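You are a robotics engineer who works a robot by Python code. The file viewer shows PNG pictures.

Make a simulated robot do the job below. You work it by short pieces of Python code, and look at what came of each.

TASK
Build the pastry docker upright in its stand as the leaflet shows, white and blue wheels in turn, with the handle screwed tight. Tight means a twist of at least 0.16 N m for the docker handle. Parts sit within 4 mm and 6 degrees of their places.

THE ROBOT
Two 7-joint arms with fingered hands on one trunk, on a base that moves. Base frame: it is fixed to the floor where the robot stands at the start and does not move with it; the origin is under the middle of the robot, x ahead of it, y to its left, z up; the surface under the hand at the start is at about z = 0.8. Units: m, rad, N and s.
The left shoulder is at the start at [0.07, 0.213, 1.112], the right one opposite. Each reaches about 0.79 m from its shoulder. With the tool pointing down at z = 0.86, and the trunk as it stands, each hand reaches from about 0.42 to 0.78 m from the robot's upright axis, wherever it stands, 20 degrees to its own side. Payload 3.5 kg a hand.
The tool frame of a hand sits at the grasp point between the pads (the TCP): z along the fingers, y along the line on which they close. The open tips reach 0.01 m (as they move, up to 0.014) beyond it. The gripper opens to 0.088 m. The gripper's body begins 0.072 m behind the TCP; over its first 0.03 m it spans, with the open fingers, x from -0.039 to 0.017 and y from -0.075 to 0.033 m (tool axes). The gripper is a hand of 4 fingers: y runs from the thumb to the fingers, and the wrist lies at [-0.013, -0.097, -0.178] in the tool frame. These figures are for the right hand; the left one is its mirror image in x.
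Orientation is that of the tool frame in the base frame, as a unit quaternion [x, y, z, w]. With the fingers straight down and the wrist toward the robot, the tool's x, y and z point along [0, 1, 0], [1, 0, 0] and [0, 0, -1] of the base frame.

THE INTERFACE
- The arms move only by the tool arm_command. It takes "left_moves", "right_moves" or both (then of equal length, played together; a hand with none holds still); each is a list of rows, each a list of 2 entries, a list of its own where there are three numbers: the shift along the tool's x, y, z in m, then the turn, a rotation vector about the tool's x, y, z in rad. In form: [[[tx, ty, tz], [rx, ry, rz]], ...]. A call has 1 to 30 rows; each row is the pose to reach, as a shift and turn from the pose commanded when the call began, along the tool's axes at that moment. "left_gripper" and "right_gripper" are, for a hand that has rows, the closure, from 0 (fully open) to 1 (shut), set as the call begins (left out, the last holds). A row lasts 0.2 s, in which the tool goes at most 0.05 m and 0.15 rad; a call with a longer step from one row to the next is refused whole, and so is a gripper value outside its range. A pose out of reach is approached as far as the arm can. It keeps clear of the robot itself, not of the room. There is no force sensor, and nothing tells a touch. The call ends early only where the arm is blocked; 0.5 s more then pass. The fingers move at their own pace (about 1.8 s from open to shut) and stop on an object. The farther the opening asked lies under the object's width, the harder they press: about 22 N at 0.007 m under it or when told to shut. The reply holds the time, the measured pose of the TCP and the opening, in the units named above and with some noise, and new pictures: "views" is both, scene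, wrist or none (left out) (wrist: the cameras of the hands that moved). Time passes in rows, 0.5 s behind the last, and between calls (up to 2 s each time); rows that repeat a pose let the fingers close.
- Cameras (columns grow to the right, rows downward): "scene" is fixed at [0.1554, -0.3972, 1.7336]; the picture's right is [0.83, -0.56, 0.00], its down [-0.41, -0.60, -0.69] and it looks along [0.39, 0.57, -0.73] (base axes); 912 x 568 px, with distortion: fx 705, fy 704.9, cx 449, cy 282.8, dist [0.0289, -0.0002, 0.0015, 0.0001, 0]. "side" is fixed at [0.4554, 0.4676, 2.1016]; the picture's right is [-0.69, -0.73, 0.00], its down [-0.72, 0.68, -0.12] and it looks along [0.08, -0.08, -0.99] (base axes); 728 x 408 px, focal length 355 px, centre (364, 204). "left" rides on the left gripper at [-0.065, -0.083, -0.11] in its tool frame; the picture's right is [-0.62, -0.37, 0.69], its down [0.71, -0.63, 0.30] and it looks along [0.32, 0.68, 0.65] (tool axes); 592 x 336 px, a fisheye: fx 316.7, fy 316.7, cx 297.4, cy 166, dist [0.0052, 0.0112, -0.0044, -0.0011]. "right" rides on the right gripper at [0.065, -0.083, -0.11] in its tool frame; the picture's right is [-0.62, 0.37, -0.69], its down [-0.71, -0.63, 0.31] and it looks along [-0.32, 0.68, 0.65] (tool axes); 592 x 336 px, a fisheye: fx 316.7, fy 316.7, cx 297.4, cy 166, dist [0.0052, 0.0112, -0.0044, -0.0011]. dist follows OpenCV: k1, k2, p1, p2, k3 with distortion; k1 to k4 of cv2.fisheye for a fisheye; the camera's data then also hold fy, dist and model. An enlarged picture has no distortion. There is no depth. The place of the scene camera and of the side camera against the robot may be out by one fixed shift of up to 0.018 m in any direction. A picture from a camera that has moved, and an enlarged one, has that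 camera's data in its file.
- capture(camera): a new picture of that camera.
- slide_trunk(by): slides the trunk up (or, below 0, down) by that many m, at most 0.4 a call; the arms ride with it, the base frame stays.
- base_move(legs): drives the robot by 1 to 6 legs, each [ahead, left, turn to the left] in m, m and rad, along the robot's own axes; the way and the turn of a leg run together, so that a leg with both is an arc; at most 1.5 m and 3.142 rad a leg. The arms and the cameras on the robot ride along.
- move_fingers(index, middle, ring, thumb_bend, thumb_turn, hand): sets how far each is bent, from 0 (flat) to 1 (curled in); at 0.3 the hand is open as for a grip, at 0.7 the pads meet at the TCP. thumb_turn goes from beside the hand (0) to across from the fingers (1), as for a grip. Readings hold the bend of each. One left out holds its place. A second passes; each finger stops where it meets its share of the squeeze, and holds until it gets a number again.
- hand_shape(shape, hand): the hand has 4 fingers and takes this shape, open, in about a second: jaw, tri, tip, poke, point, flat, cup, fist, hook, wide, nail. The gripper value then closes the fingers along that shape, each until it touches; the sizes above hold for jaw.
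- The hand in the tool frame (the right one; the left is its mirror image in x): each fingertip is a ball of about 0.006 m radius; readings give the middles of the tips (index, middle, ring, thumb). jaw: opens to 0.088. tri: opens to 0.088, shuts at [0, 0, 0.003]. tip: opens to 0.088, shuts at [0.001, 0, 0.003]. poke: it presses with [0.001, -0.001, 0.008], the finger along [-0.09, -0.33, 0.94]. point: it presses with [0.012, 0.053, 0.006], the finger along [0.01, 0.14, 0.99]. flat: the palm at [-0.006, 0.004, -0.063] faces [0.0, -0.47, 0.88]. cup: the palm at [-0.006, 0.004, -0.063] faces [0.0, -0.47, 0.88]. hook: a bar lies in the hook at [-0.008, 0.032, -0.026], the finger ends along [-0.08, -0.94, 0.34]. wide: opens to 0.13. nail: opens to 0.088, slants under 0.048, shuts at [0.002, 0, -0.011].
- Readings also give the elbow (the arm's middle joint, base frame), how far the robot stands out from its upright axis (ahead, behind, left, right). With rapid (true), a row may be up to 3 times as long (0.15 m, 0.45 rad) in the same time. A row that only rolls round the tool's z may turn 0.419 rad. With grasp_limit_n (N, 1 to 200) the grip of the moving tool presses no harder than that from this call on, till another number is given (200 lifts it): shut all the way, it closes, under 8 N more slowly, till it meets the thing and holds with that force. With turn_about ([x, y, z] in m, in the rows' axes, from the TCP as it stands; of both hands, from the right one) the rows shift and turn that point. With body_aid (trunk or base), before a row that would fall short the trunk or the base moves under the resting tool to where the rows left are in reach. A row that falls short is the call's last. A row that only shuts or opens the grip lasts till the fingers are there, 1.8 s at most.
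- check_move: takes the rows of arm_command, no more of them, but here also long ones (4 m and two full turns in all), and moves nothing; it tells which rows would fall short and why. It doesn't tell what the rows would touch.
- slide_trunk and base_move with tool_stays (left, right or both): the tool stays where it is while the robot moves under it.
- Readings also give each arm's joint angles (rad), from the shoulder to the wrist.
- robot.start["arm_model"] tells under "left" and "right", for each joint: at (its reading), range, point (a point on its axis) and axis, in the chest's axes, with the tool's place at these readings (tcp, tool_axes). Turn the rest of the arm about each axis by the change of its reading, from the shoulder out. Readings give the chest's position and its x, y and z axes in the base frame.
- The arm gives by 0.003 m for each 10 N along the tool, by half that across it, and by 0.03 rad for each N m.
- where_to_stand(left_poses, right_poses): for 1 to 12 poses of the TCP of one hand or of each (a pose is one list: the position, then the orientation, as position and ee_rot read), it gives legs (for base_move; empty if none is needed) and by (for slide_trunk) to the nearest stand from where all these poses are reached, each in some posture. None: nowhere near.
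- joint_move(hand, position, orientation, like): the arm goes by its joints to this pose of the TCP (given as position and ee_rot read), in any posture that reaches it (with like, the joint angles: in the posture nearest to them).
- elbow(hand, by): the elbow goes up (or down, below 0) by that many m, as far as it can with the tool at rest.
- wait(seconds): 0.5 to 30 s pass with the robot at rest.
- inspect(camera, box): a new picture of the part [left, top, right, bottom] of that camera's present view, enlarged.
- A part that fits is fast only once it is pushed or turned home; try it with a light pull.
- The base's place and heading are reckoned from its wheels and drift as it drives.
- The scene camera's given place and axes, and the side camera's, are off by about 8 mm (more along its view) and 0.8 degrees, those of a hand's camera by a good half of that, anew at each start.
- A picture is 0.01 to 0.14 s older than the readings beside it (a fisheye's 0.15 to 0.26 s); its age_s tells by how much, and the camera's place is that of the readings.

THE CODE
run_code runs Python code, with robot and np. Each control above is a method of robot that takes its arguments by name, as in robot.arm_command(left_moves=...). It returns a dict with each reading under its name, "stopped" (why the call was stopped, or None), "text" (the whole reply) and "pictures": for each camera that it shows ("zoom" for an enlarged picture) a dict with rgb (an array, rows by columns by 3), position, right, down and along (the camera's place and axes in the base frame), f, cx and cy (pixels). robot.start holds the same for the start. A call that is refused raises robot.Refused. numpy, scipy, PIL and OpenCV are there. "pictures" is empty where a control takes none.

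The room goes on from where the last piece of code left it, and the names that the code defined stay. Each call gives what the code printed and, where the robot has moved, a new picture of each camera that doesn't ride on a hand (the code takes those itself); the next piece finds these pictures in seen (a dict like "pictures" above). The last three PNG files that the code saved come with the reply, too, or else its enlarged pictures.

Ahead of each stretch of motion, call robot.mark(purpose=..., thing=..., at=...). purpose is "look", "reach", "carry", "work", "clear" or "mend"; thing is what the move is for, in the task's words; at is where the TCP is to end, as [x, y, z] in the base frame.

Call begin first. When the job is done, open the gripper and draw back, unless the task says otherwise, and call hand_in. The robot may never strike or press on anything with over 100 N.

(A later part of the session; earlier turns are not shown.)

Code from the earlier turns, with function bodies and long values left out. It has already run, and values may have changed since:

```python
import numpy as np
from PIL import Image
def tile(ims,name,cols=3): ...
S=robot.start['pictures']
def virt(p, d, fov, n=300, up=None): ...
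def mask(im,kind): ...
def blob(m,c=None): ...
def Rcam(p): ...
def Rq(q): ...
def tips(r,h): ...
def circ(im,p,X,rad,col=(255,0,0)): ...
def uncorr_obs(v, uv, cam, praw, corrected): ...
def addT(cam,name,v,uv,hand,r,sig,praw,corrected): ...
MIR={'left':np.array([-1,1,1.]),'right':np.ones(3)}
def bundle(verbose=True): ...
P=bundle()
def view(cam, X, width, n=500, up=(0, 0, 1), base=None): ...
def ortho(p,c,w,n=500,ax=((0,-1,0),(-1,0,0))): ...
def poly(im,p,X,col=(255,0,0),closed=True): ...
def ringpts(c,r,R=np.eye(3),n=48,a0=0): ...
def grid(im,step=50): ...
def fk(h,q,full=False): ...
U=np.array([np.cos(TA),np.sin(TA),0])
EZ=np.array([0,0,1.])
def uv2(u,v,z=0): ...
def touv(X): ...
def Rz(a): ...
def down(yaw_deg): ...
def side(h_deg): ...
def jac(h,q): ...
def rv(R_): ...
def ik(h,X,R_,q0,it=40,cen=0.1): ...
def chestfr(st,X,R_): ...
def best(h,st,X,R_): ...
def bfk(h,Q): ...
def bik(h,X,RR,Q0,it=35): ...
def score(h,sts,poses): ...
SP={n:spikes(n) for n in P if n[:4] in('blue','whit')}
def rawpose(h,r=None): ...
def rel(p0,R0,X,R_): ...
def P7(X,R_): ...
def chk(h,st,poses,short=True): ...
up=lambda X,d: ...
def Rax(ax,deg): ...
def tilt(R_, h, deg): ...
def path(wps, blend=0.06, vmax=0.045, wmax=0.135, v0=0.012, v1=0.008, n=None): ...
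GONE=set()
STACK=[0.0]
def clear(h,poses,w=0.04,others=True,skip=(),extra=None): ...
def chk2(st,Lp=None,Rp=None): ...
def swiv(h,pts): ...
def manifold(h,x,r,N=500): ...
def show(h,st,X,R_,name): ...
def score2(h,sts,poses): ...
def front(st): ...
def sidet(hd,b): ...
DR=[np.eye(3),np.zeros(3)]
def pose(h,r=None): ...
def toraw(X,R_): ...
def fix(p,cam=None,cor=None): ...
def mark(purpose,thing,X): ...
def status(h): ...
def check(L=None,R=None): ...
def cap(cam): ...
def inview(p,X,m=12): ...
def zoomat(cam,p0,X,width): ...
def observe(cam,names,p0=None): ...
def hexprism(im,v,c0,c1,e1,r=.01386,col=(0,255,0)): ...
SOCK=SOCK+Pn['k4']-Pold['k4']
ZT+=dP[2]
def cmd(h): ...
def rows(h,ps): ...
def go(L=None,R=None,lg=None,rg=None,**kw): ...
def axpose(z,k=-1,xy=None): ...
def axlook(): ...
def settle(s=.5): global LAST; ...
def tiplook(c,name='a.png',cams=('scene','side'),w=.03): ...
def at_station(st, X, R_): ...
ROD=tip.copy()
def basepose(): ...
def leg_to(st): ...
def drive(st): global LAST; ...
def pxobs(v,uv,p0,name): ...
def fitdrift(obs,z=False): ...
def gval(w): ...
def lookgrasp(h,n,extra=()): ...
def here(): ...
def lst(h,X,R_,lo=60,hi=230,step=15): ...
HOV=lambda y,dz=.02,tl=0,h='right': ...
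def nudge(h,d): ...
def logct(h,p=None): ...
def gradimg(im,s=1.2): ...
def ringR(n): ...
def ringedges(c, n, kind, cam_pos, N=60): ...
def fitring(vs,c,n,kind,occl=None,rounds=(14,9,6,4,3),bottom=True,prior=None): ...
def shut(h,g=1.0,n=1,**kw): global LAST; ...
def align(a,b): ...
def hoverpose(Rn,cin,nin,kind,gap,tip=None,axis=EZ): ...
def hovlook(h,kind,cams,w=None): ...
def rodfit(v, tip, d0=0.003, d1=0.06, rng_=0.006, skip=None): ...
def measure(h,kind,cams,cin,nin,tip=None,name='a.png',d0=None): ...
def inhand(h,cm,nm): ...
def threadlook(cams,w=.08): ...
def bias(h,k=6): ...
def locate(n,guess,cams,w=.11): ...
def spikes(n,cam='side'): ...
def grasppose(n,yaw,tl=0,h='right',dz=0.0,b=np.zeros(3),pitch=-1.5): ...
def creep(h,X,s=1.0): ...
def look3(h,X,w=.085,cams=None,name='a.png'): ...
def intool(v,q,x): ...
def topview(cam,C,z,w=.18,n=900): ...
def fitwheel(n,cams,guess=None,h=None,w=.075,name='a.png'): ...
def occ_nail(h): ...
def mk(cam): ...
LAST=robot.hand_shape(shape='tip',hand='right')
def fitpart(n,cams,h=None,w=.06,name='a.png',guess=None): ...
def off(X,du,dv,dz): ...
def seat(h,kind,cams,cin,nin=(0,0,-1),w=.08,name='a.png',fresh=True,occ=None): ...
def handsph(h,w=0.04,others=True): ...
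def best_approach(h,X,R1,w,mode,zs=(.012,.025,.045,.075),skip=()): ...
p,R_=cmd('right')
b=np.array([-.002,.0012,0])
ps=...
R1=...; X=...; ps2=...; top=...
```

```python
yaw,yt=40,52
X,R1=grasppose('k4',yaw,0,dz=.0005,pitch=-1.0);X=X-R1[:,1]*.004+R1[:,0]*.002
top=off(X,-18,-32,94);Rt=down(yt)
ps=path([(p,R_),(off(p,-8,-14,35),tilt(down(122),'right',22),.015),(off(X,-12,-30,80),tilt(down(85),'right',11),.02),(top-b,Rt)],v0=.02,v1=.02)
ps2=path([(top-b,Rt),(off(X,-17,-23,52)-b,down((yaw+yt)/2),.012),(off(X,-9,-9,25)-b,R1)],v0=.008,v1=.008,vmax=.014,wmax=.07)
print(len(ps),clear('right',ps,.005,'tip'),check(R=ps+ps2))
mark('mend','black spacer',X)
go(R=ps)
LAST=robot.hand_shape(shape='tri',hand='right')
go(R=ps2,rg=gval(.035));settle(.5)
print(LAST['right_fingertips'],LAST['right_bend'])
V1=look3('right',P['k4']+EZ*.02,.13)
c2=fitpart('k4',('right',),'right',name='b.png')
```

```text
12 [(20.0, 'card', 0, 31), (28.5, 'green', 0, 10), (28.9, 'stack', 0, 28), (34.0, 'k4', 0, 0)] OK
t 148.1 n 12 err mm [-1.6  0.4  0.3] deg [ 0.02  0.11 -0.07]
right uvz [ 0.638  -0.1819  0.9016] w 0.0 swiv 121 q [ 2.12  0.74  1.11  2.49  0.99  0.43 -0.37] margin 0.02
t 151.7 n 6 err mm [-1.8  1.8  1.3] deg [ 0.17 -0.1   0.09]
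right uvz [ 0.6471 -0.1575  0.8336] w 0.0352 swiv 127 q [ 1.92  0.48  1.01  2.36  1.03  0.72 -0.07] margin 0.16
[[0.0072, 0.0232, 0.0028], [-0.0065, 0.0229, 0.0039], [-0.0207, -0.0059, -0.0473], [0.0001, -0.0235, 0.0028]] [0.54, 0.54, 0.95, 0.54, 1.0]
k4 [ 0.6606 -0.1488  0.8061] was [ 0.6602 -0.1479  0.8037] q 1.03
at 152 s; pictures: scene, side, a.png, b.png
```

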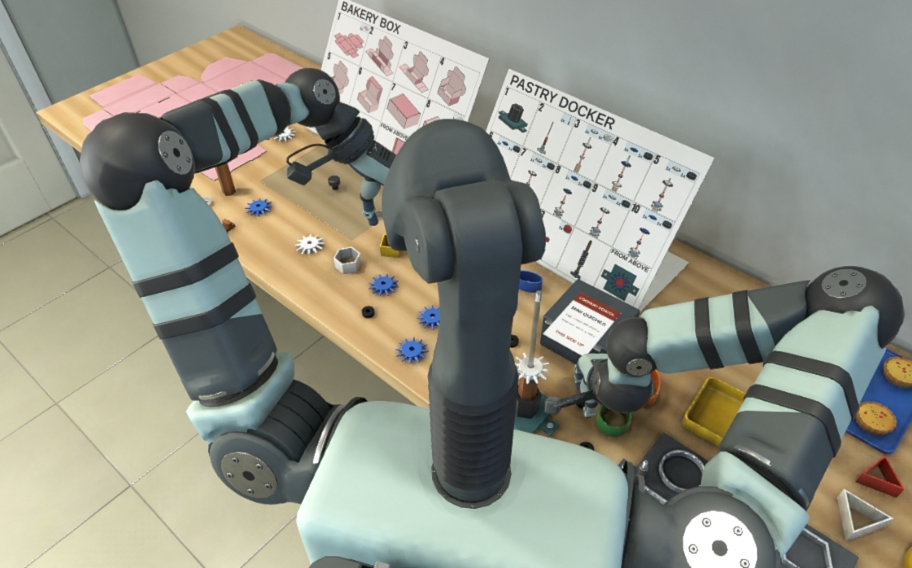

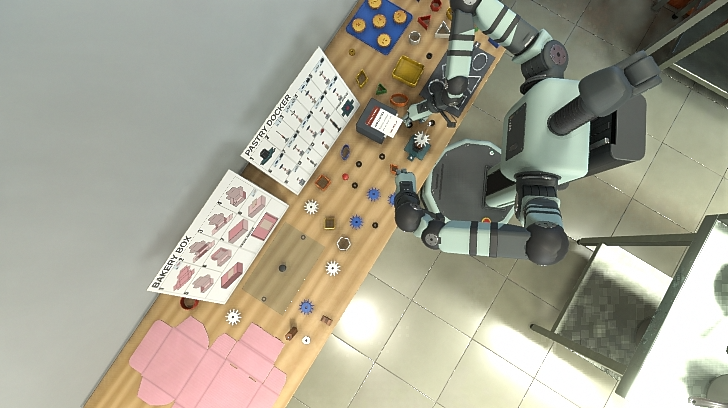

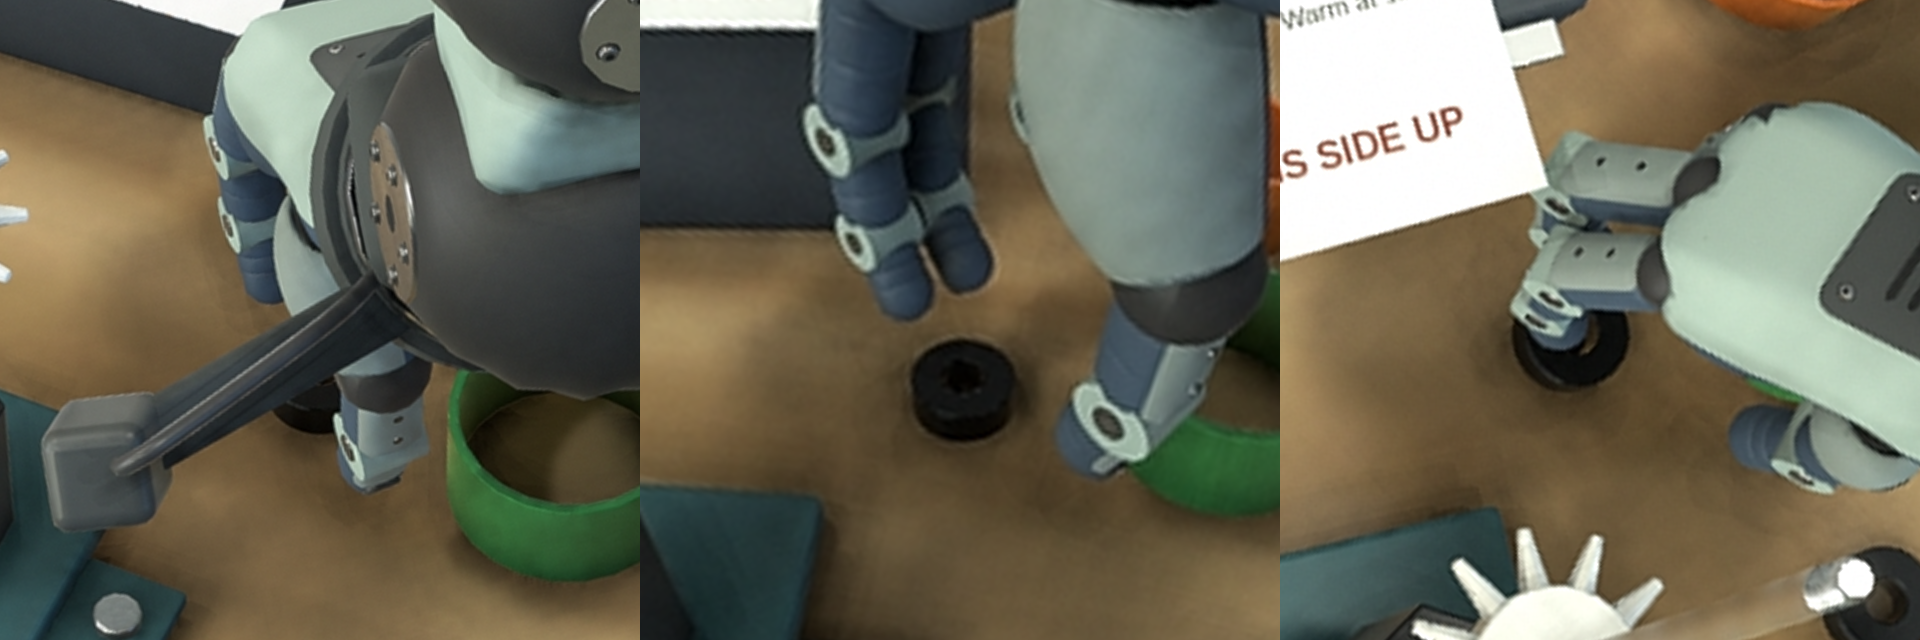

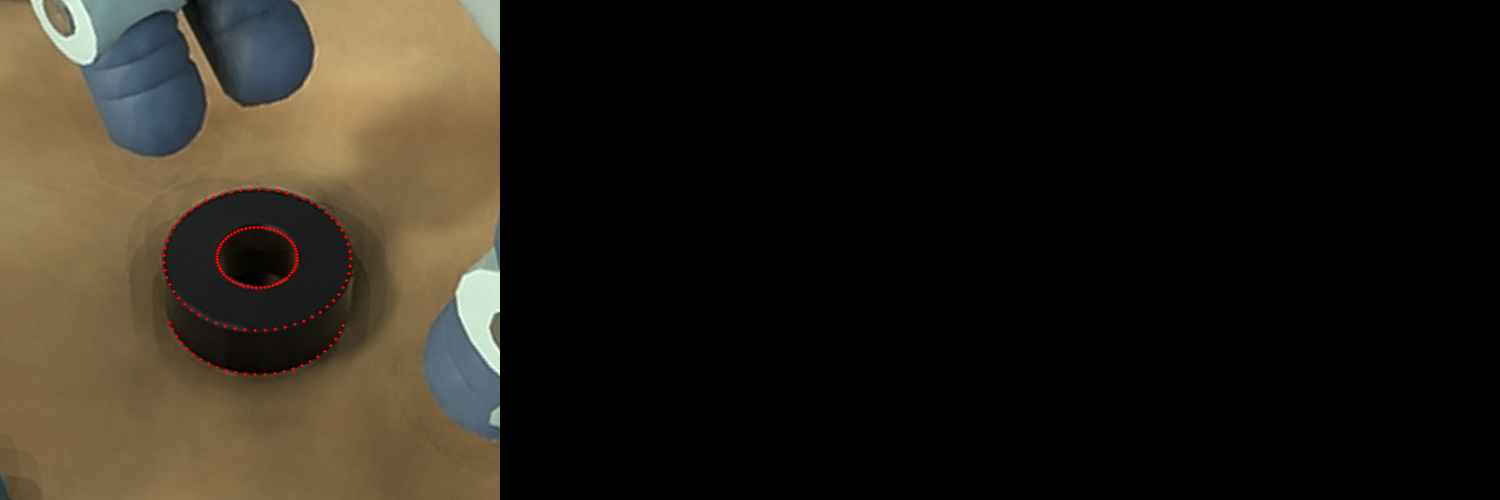

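```python
P['k4']=np.r_[uv2(.6603,-.1484)[:2],P['k4'][2]]
X,R1=grasppose('k4',40,2.5,dz=.0003,pitch=-.7);X=X-R1[:,1]*.0035;b=np.array([-.0018,.0016,.0008])
ws=[off(X,-6,-6,18),off(X,-2.5,-2.5,11),off(X,-.5,-.5,4),X]
print([clear('right',[(w_,R1)],.035,'tri',skip=('table',))[:2] for w_ in ws])
mark('reach','black spacer',X)
go(R=[(w_-b,R1) for w_ in ws])
p2,R2=pose('right');T=(DR[0]@tips(LAST,'right')[[0,1,3]].T).T+DR[1];print('tip heights',(T[:,2]-ZT)*1e3,'part in tool',R2.T@(P['k4']-p2)*1e3)
V1=look3('right',P['k4']+EZ*.005,.08,name='b.png')
shut('right',1.0,3,grasp_limit_n=5);print(LAST['right_fingertips'])
V1=look3('right',P['k4']+EZ*.005,.08)
```

```text
[[(8.0, 'k4', 0, 0), (9.5, 'card', 0, 27)], [(2.6, 'k4', 0, 0), (7.3, 'card', 0, 28)], [(1.9, 'k4', 0, 0), (6.2, 'card', 0, 28)], [(2.6, 'k4', 0, 0), (6.6, 'card', 0, 29)]]
t 153.4 n 4 err mm [-1.3  1.5  3.3] deg [-0.04 -0.03  0.07]
right uvz [ 0.658  -0.1508  0.8096] w 0.0355 swiv 128 q [ 1.86  0.43  0.98  2.26  1.01  0.75 -0.13] margin 0.25
tip heights [7.053  6.9195 8.1068] part in tool [0.6081 3.272  5.9097]
t 155.7 w 0.0104 [[0.0069, 0.008, 0.0044], [-0.0011, -0.021, 0.0034]] None z 0.0094
[[0.0069, 0.008, 0.0044], [-0.0071, 0.0086, 0.0034], [-0.0209, -0.0058, -0.0519], [-0.0011, -0.021, 0.0034]]
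at 156 s; pictures: scene, side, b.png, a.png
```

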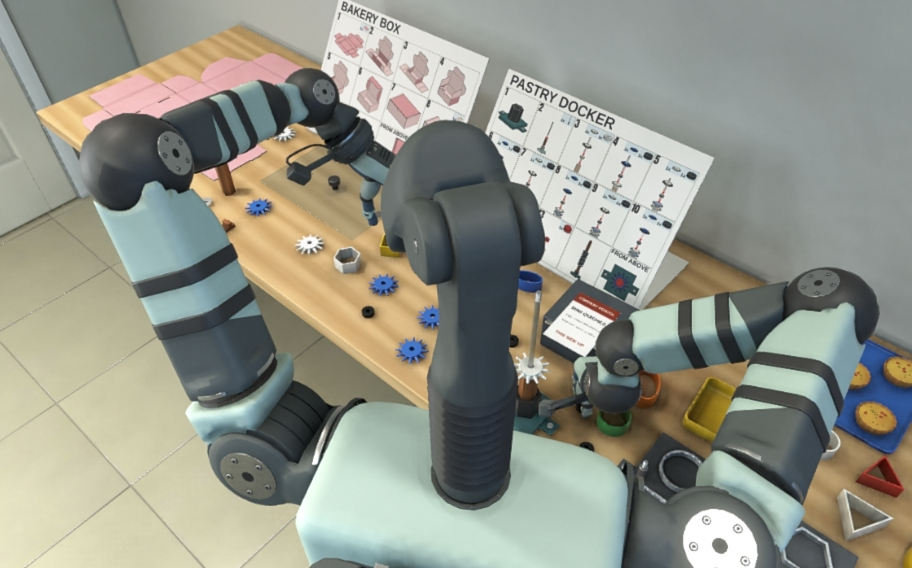

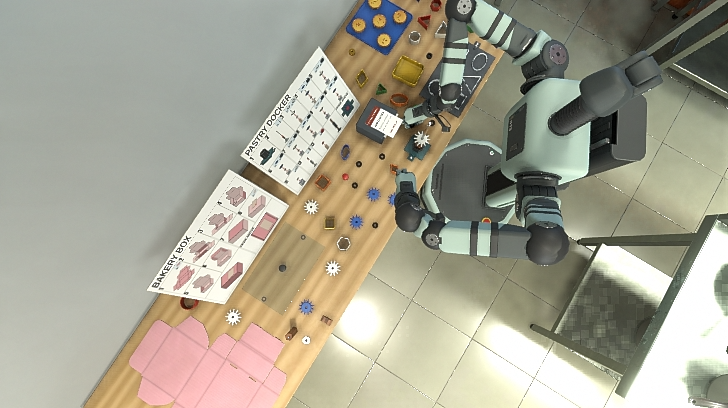

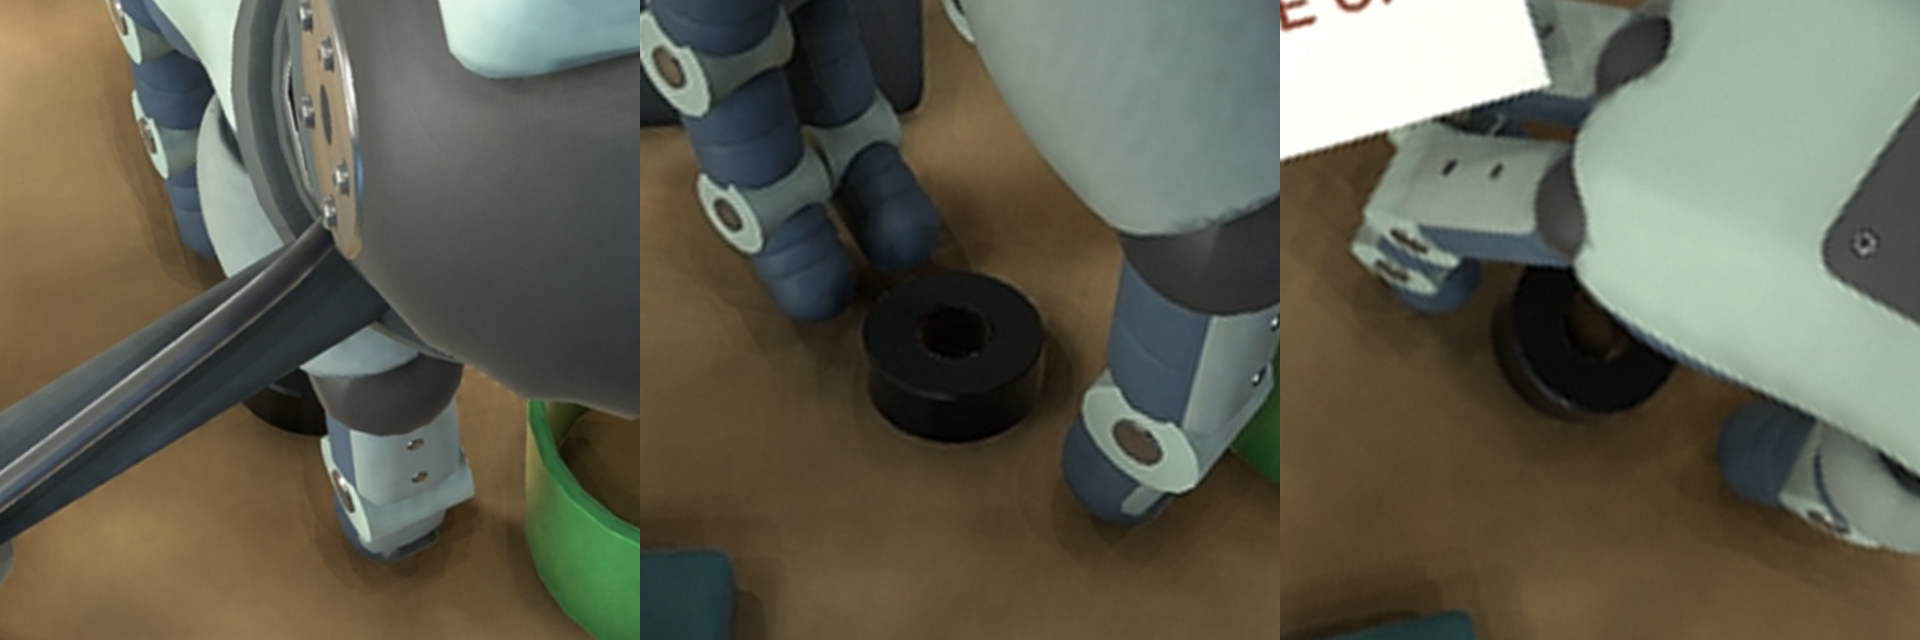

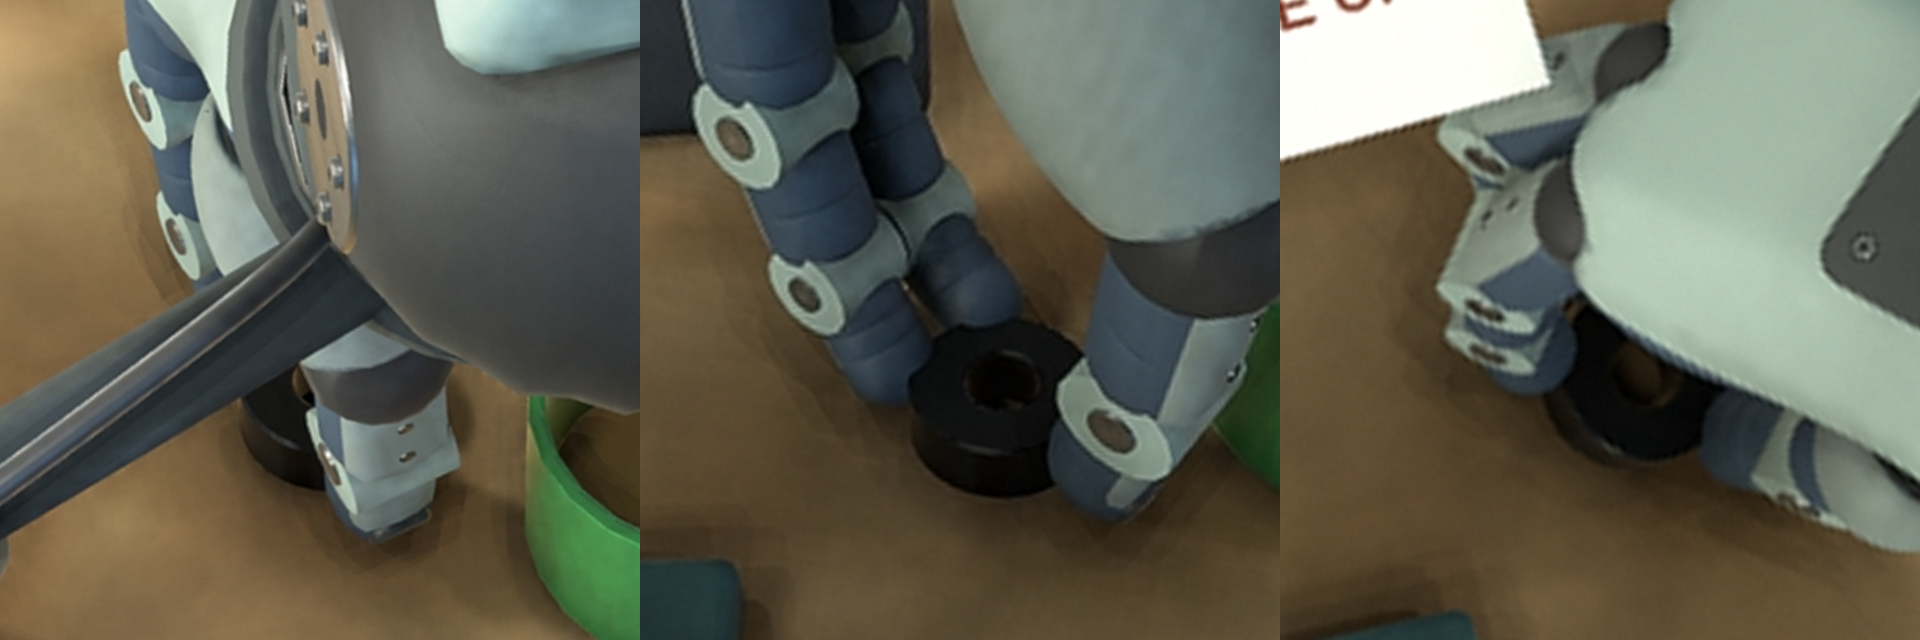

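```python
p,R_=cmd('right')
mark('carry','black spacer',off(p,-5,-7,24))
go(R=[(off(p,0,0,5),R_),(off(p,-2,-2,14),R_),(off(p,-5,-7,24),R_)])
print(LAST['right_fingertips'])
tp=np.array(LAST['right_fingertips']);n0=R_.T@EZ
ci,ni=seat('right','k',('right','side'),(tp[0]+tp[1])/4+tp[3]/2+n0*.003,n0,w=.06)
```

```text
t 156.8 n 3 err mm [-1.2  1.4 -0.3] deg [ 0.18 -0.1  -0.03]
right uvz [ 0.6531 -0.1579  0.83  ] w 0.01 swiv 130 q [ 1.93  0.43  0.99  2.33  1.06  0.7  -0.04] margin 0.18
[[0.0077, 0.0094, 0.0038], [-0.0069, 0.0082, 0.0039], [-0.0205, -0.0048, -0.0524], [0.0009, -0.0198, 0.0024]]
in tool [ 1.  -4.8  2.2] [-0.04   0.034 -0.999] q 0.96 tips [[0.0077, 0.0094, 0.0038], [0.0009, -0.0198, 0.0024]] 0.01 t 156.8
at 157 s; pictures: scene, side, a.png
```

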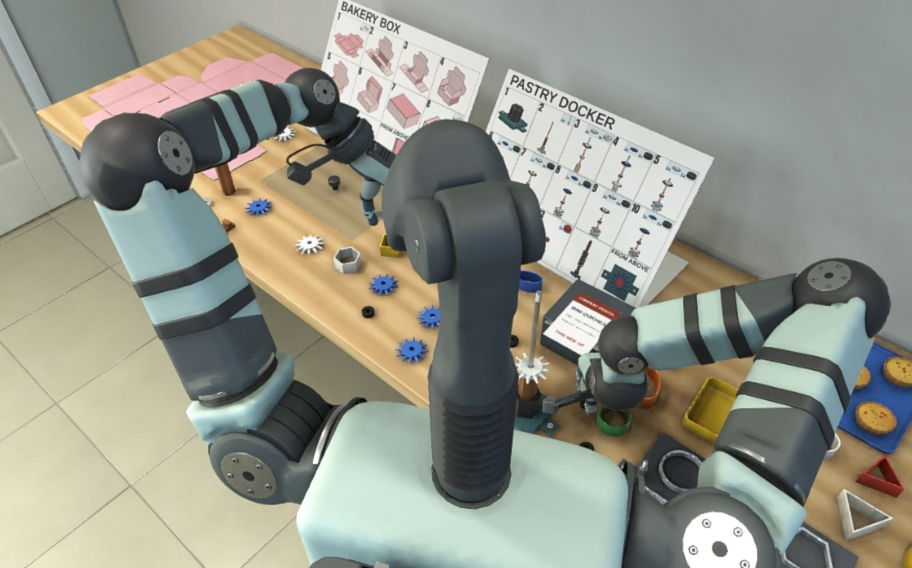

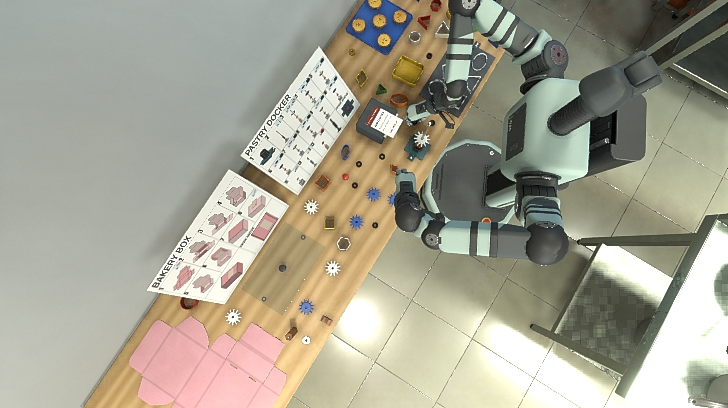

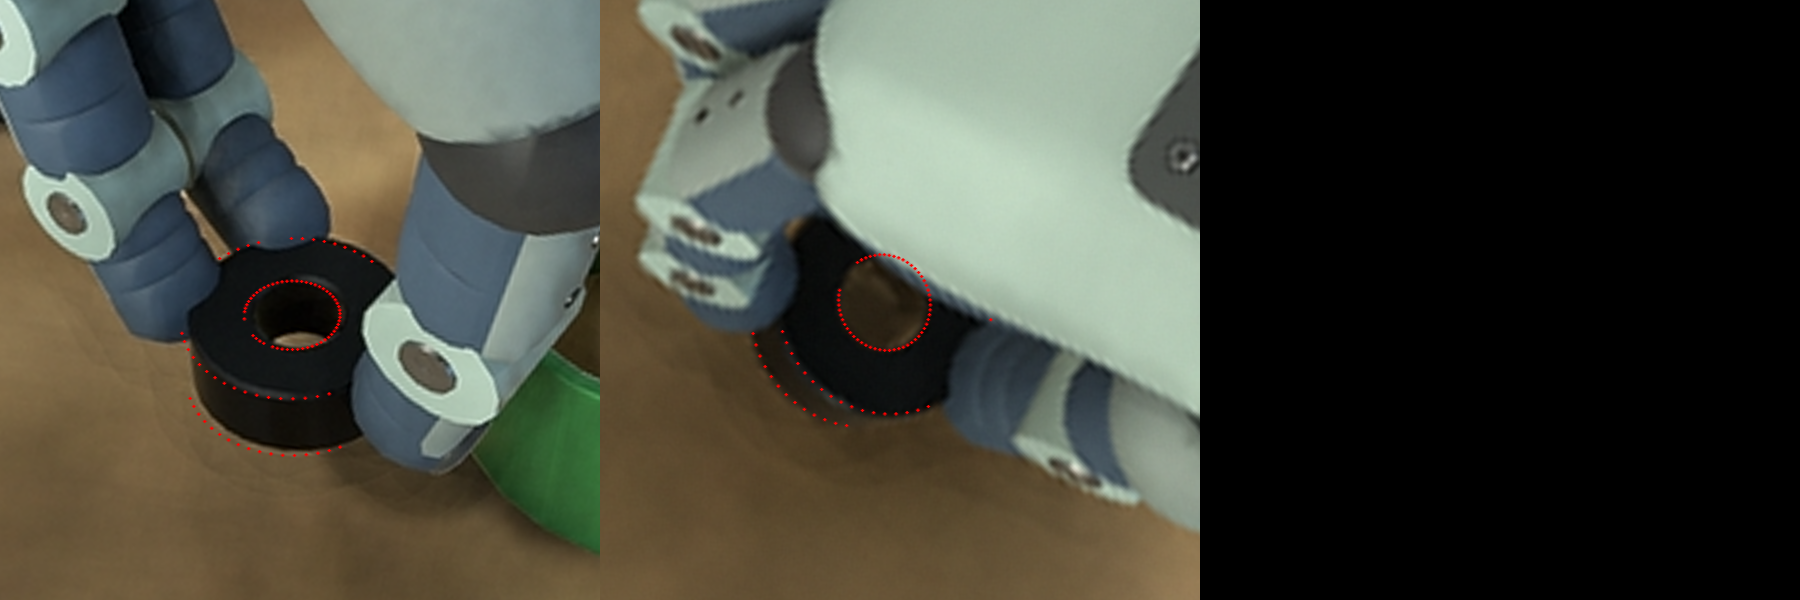

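```python
GONE.add('k4') if isinstance(GONE,set) else GONE.append('k4')
p,R_=cmd('right');b=np.array([-.002,.0018,0])
ci=np.array([.0006,-.0048,.0012]);ni=np.array([-.03,.01,-1.]);ni/=np.linalg.norm(ni)
Xh,Rh=hoverpose(down(70),ci,ni,'k',.008);Xh=Xh-b
ps=path([(p,R_),(off(p,-4,-12,70),down(50),.04),(np.r_[uv2(.645,-.15)[:2],Xh[2]+.014],Rh,.05),(Xh+EZ*.006,Rh,.01),(Xh,Rh)],vmax=.04,v0=.012,v1=.006)
print(len(ps),check(R=ps)[:300],clear('right',ps,.02,'tri'))
mark('carry','black spacer',Xh)
go(R=ps);settle(.5)
S['scene']=cap('scene');S['side']=cap('side')
cm,nm=measure('right','k',('right','left','scene'),ci,ni)
print(LAST['right_fingertips'])
```

```text
12 OK [(12.4, 'rod', 11, 10), (16.0, 'card', 0, 26), (16.2, 'green', 0, 10), (28.1, 'box', 0, 26)]
t 159.6 n 12 err mm [-1.8 -0.1  1.6] deg [-0.04  0.03  0.09]
right uvz [ 0.5906 -0.0858  1.0916] w 0.0104 swiv 126 q [ 2.46  0.5   1.43  2.14  0.99 -0.25 -0.49] margin 0.38
right rod off 0.2 slope -0.010 sc 17 ring-rod lateral -0.2 tilt [ 2.2 -0.3] q 0.51
left rod off 0.1 slope 0.000 sc 22 ring-rod lateral -0.4 tilt [ 0.  -1.4] q 0.29
scene rod off 0.2 slope 0.000 sc 29 ring-rod lateral 0.7 tilt [-19.5   5.3] q 1.01
offset uv mm [0.5 0. ] gap [5.1 9.2 7.6] by arm [-0.5 -2.1  9.7]
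[[0.0077, 0.0094, 0.0038], [-0.0081, 0.008, 0.0025], [-0.0211, -0.0035, -0.0534], [-0.0009, -0.0191, 0.0032]]
at 160 s; pictures: scene, side, a.png
```

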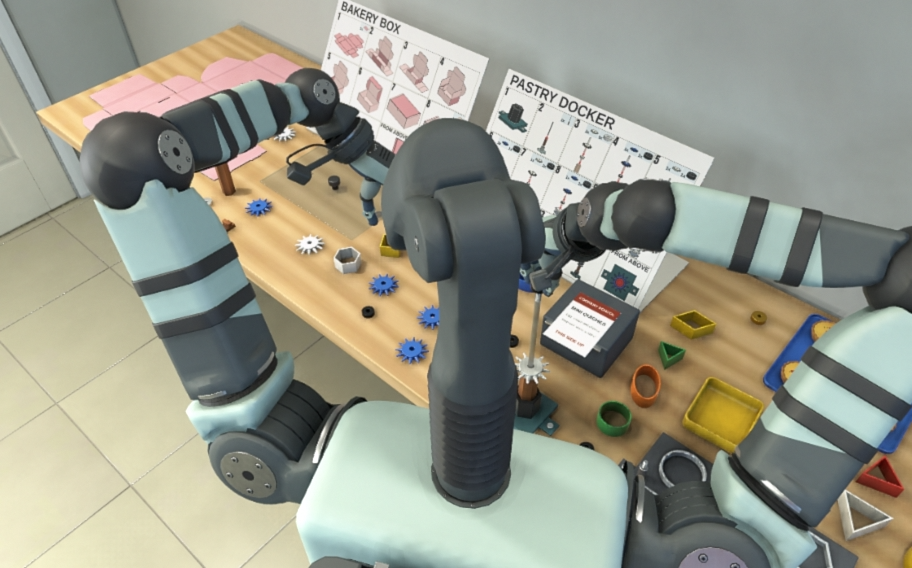

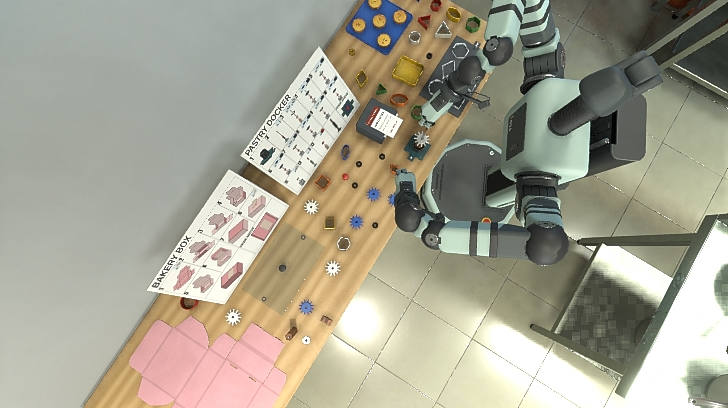

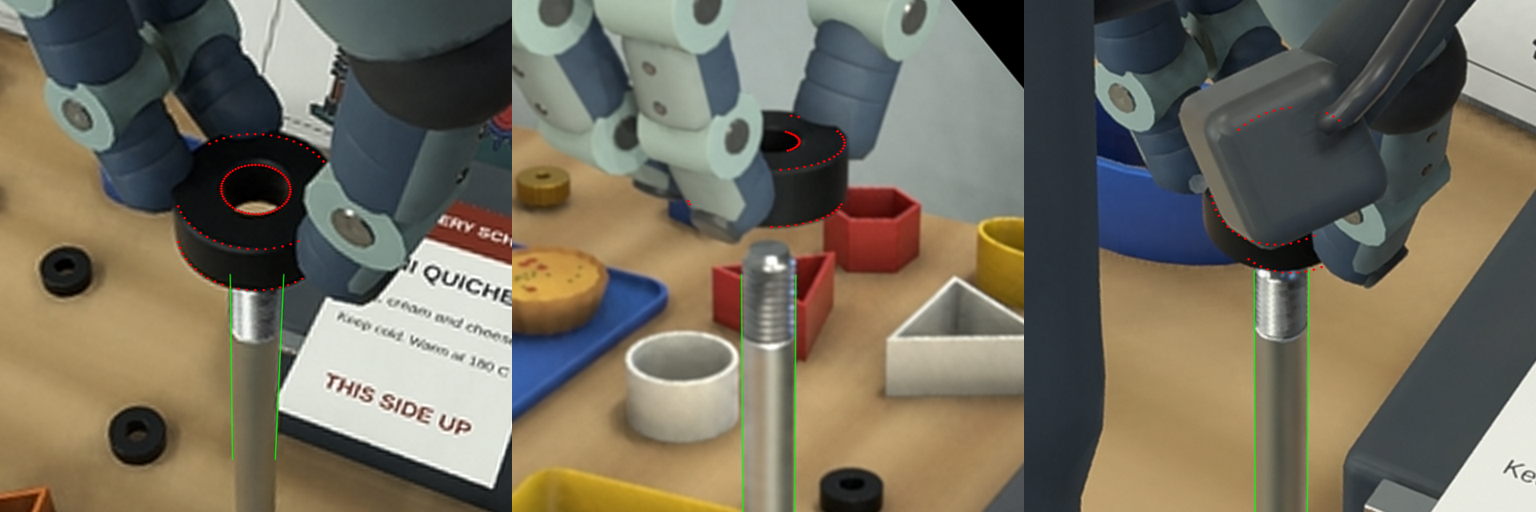

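```python
p,R_=cmd('right');d=-U*.0002
mark('carry','black spacer',p+d-EZ*.030)
go(R=[(p+d-EZ*z,R_) for z in(.003,.007,.011,.016,.023,.030)])
S['scene']=cap('scene');threadlook(('right','left'),.08)
print(LAST['right_fingertips'])
```

```text
t 161.6 n 6 err mm [-2.5 -0.1  0.3] deg [-0.04  0.03  0.09]
right uvz [ 0.5897 -0.0856  1.0603] w 0.0106 swiv 127 q [ 2.42  0.5   1.4   2.2   0.96 -0.15 -0.47] margin 0.31
[[0.0073, 0.0091, 0.0024], [-0.0068, 0.008, 0.0031], [-0.0211, -0.0035, -0.0534], [-0.0007, -0.0197, 0.0031]]
at 162 s; pictures: scene, side, a.png
```

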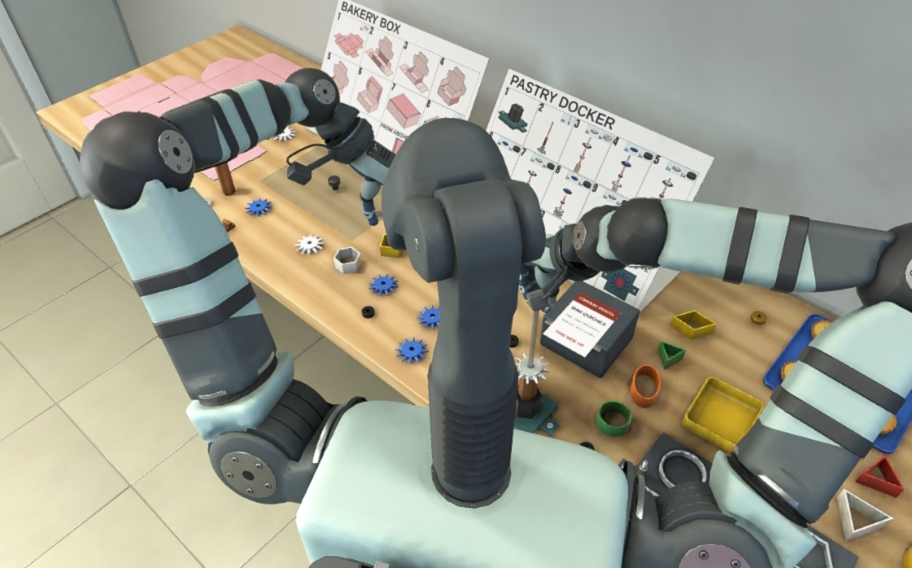

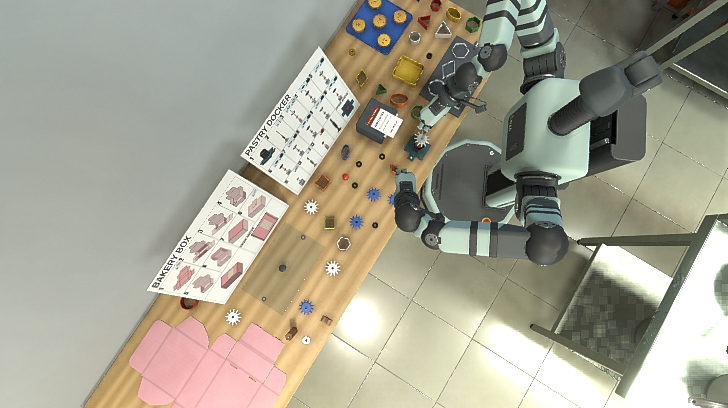

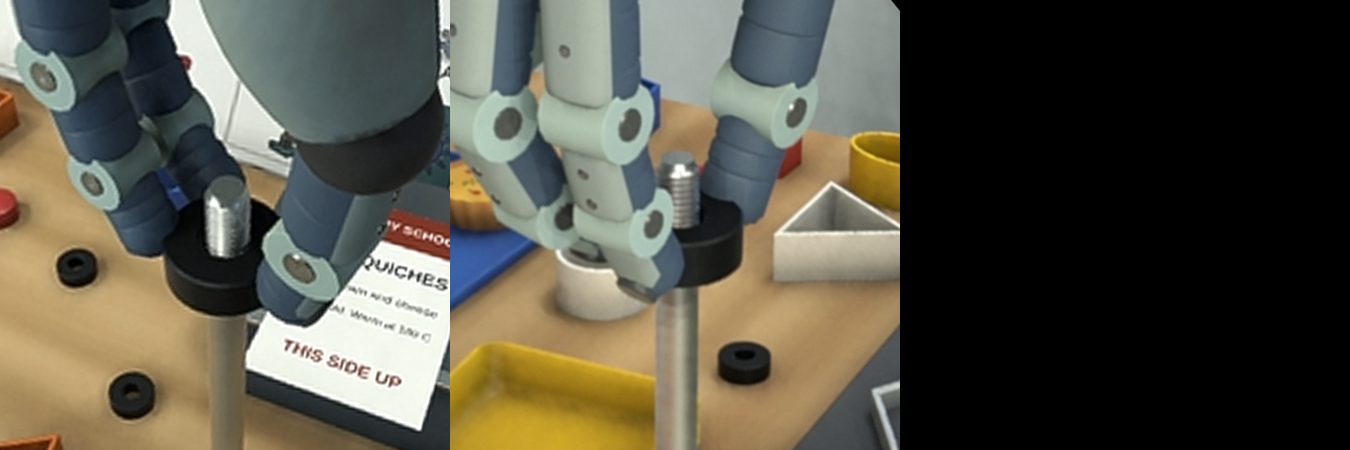

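```python
mark('clear','black spacer',cmd('right')[0])
shut('right',gval(.036),2)
STACK[0]=.027
S['scene']=cap('scene');S['side']=cap('side')
tile([Image.fromarray(view('scene',np.r_[SOCK[:2],.92],.10,500)['rgb']),Image.fromarray(view('left',np.r_[SOCK[:2],.92],.10,500)['rgb'])],'a.png',2)
_handsph_tri=handsph
def handsph(h,w=0.04,others=True):
    if others=='nail':
        y=w/2+.0064;o=[]
        def chain(pts,rs):
            for i in range(len(pts)-1):
                for t in(0,.33,.67): o.append([*(np.array(pts[i])*(1-t)+np.array(pts[i+1])*t),rs[i]*(1-t)+rs[i+1]*t])
            o.append([*pts[-1],rs[-1]])
        chain([(0,y,-.011),(.001,y+.013,-.019),(.003,y*.6+.029,-.039),(.006,.017,-.063)],[.006,.008,.009,.012])
        chain([(0,-y,-.011),(0,-y-.019,-.023),(.002,-.5*y-.028,-.05),(.002,-.04,-.07)],[.006,.0095,.012,.017])
        o=np.array(o);o[:,:3]*=MIR[h]
        return np.vstack([o,_handsph_tri(h,w,'tip')[20:]])
    return _handsph_tri(h,w,others)
```

```text
t 163.2 w 0.0363 [[0.0075, 0.0237, 0.0046], [0.0006, -0.0249, 0.0025]] None z 0.2612
at 163 s; pictures: scene, side, a.png
```

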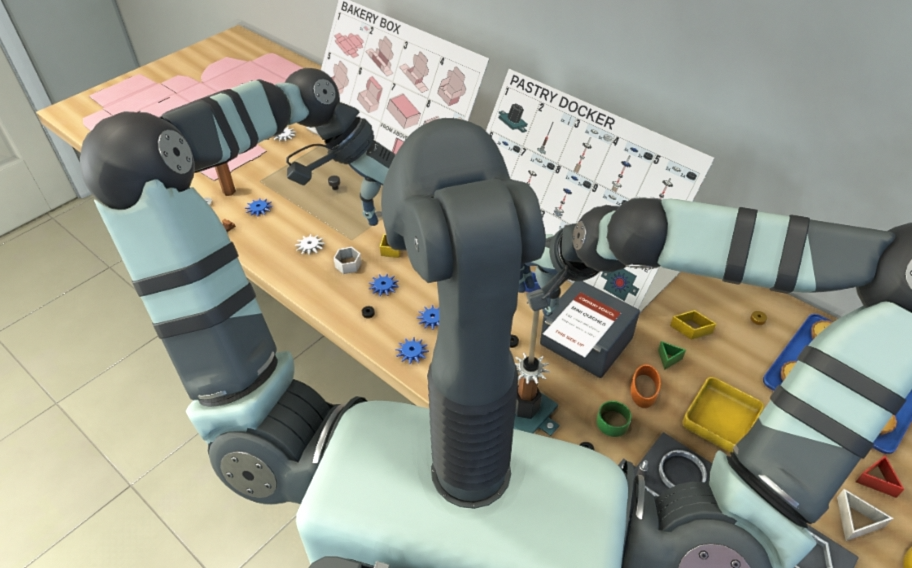

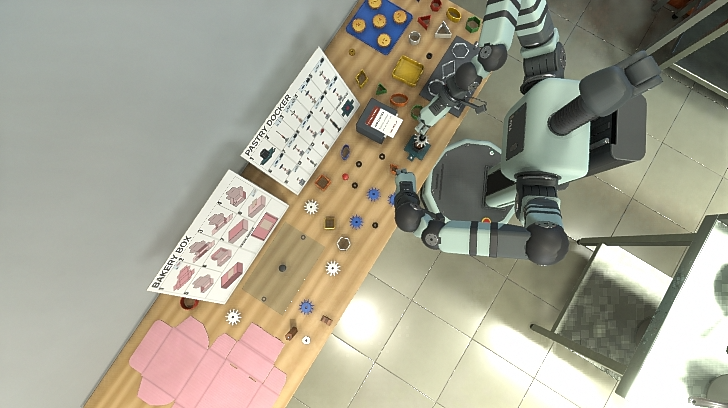

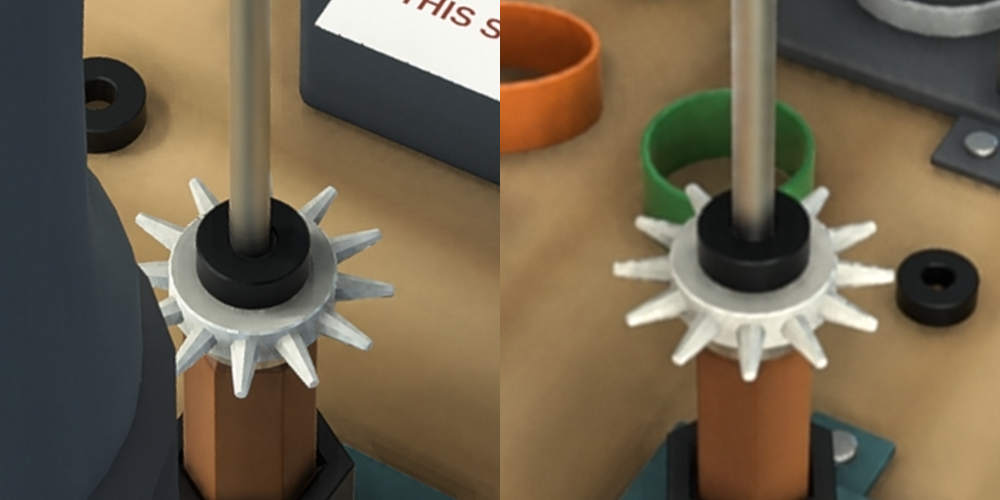

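```python
status('left');status('right')
pL,RL=cmd('left')
def npose(n,yaw):
    return np.r_[P[n][:2],ZT-.007],down(yaw)
for n in('blueC','blueB','blueD','whiteC','whiteB'):
    for yaw in [SP[n]+15+30*k for k in range(-4,2)]:
        X,R1=npose(n,yaw)
        cl=clear('left',[(X+EZ*z,R1) for z in(0,.015,.03,.06)],.047,'nail',skip=(n,'table'))
        r=check(L=[(X+EZ*.08,R1),(X,R1),(X+EZ*.08,R1),(off(ROD,20,90,25),down(-45)),(ROD+EZ*.015,down(-45)),(ROD-EZ*.015,down(-45))])
        print(n,round(yaw),cl[0][:2],cl[1][:2],r[:110].replace('\n',' '))
```

```text
left uvz [0.5463 0.1275 1.0956] w 0.0476 swiv 152 q [ 2.89  0.43 -0.06  1.77 -0.51 -1.05 -1.18] margin 0.07
right uvz [ 0.5895 -0.0856  1.0605] w 0.0363 swiv 127 q [ 2.42  0.5   1.4   2.2   0.96 -0.16 -0.47] margin 0.31
blueC -98 (31.2, 'blueB') (49.6, 'k7') OK
blueC -68 (24.9, 'blueB') (37.0, 'ordia') OK
blueC -38 (24.5, 'blueB') (36.0, 'ordia') OK
blueC -8 (11.0, 'blueB') (52.9, 'ordia') OK
blueC 22 (2.4, 'blueB') (71.2, 'k7') OK
blueC 52 (14.9, 'blueB') (58.3, 'stack') OK
blueB -92 (34.9, 'blueD') (38.7, 'ordia') OK
blueB -62 (35.4, 'k1') (43.6, 'blueD') OK
blueB -32 (24.1, 'blueC') (32.9, 'k1') OK
blueB -2 (2.3, 'blueC') (16.7, 'k1') OK
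blueB 28 (-0.8, 'blueC') (20.5, 'k1') OK
blueB 58 (17.7, 'blueC') (40.3, 'k1') OK
blueD -104 (8.9, 'whex') (31.8, 'ysq') left hand would fall short: row 1, 2, 3 (row 1: the arm is stretched; short by 0.016 m and 0.052 rad; another 
blueD -74 (8.1, 'whex') (41.5, 'ysq') OK
blueD -44 (28.4, 'whex') (33.9, 'ysq') OK
blueD -14 (22.1, 'k7') (30.5, 'ysq') OK
blueD 16 (3.3, 'k7') (21.3, 'ysq') OK
blueD 46 (12.0, 'k7') (15.8, 'ysq') OK
whiteC -80 (13.3, 'orsq') (37.9, 'leaf1') left hand would fall short: row 1, 2, 3, 4 (row 1: the arm is stretched; short by 0.159 m and 0.157 rad; anoth
whiteC -50 (23.4, 'orsq') (27.2, 'ysq') left hand would fall short: row 1, 2, 3, 4 (row 1: the arm is stretched; short by 0.121 m and 0.035 rad; anoth
whiteC -20 (8.8, 'ysq') (18.1, 'leaf1') left hand would fall short: row 1, 2, 3, 4 (row 1: the arm is stretched; short by 0.066 m and 0.122 rad; anoth
whiteC 10 (11.6, 'ysq') (22.0, 'leaf1') left hand would fall short: row 1, 2, 3 (row 1: the arm is stretched; short by 0.01 m and 0.035 rad; another p
whiteC 40 (25.3, 'leaf2') (33.2, 'ysq') left hand would fall short: row 2 (row 2: the arm is stretched; short by 0.03 m and 0.0 rad; another posture o
whiteC 70 (19.0, 'orsq') (34.7, 'ysq') left hand would fall short: row 1, 2, 3 (row 1: the arm is stretched; short by 0.009 m and 0.052 rad; another 
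whiteB -89 (16.9, 'whex') (29.1, 'pane') left hand would fall short: row 1, 2, 3, 4 (row 1: the arm is stretched; short by 0.15 m and 0.192 rad; anothe
whiteB -59 (20.4, 'whex') (24.5, 'pane') left hand would fall short: row 1, 2, 3, 4 (row 1: the arm is stretched; short by 0.113 m and 0.0 rad; another
whiteB -29 (10.1, 'pane') (40.6, 'whex') left hand would fall short: row 1, 2, 3, 4 (row 1: the arm is stretched; short by 0.061 m and 0.07 rad; anothe
whiteB 1 (5.5, 'pane') (59.1, 'whex') left hand would fall short: row 2 (row 2: the arm is stretched; short by 0.03 m and 0.0 rad; another posture o
whiteB 31 (10.1, 'pane') (51.0, 'whex') OK
whiteB 61 (24.6, 'pane') (28.2, 'whex') OK
at 163 s; pictures: scene, side
```

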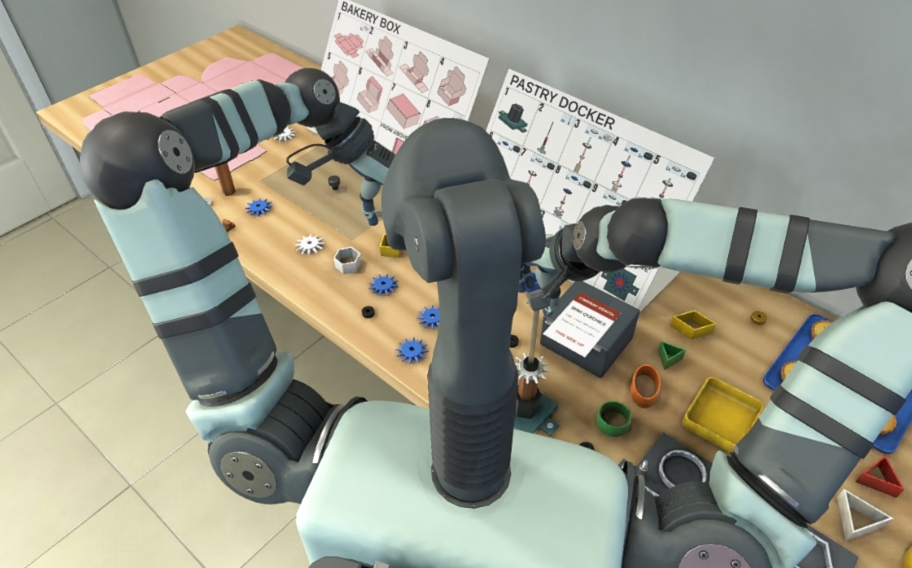

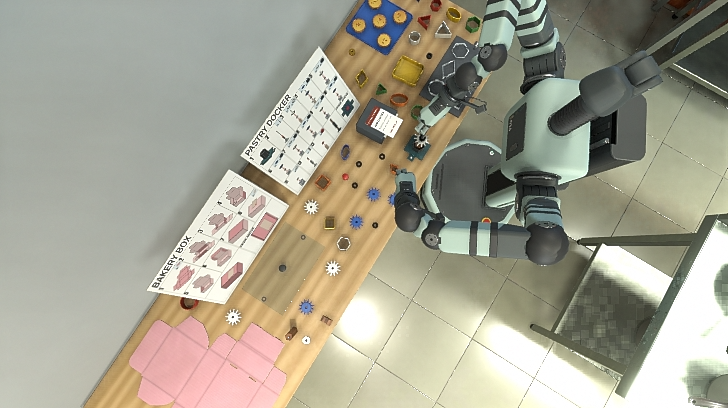

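```python
c,out=fitwheel('blueC',('scene','side'))
for yaw in range(30,150,15):
    X,R1=grasppose('k6',yaw,2.5,dz=.0003,pitch=-.7)
    print(yaw,clear('right',[(X+EZ*z,R1) for z in(0,.02,.04)],.035,'tri',skip=('table','k6'))[:2],check(R=[(np.r_[uv2(.635,-.24)[:2],1.10],down(95)),(X+EZ*.1,R1),(X,R1),(X+EZ*.1,R1),(np.r_[uv2(.63,-.16)[:2],1.10],down(75)),(ROD,down(70))])[:100])
```

```text
scene [0.557  0.1268 0.8087] spike 6.6 522
side [0.5571 0.1267 0.8087] spike 6.4 238
joint [0.5571 0.1267 0.8087] q 1.0496794904307465
30 [(15.9, 'board', 0, 14), (17.7, 'tray', 0, 4)] OK
45 [(13.3, 'tray', 0, 4), (19.5, 'board', 0, 14)] OK
60 [(10.3, 'tray', 0, 4), (24.6, 'board', 0, 14)] OK
75 [(8.8, 'tray', 0, 3), (30.8, 'board', 0, 14)] OK
90 [(6.5, 'tray', 0, 24), (35.2, 'board', 0, 4)] OK
105 [(5.4, 'tray', 0, 24), (29.0, 'board', 0, 4)] OK
120 [(6.2, 'tray', 0, 24), (23.5, 'board', 0, 3)] OK
135 [(8.9, 'tray', 0, 23), (18.8, 'board', 0, 3)] OK
at 163 s; pictures: scene, side, a.png
```

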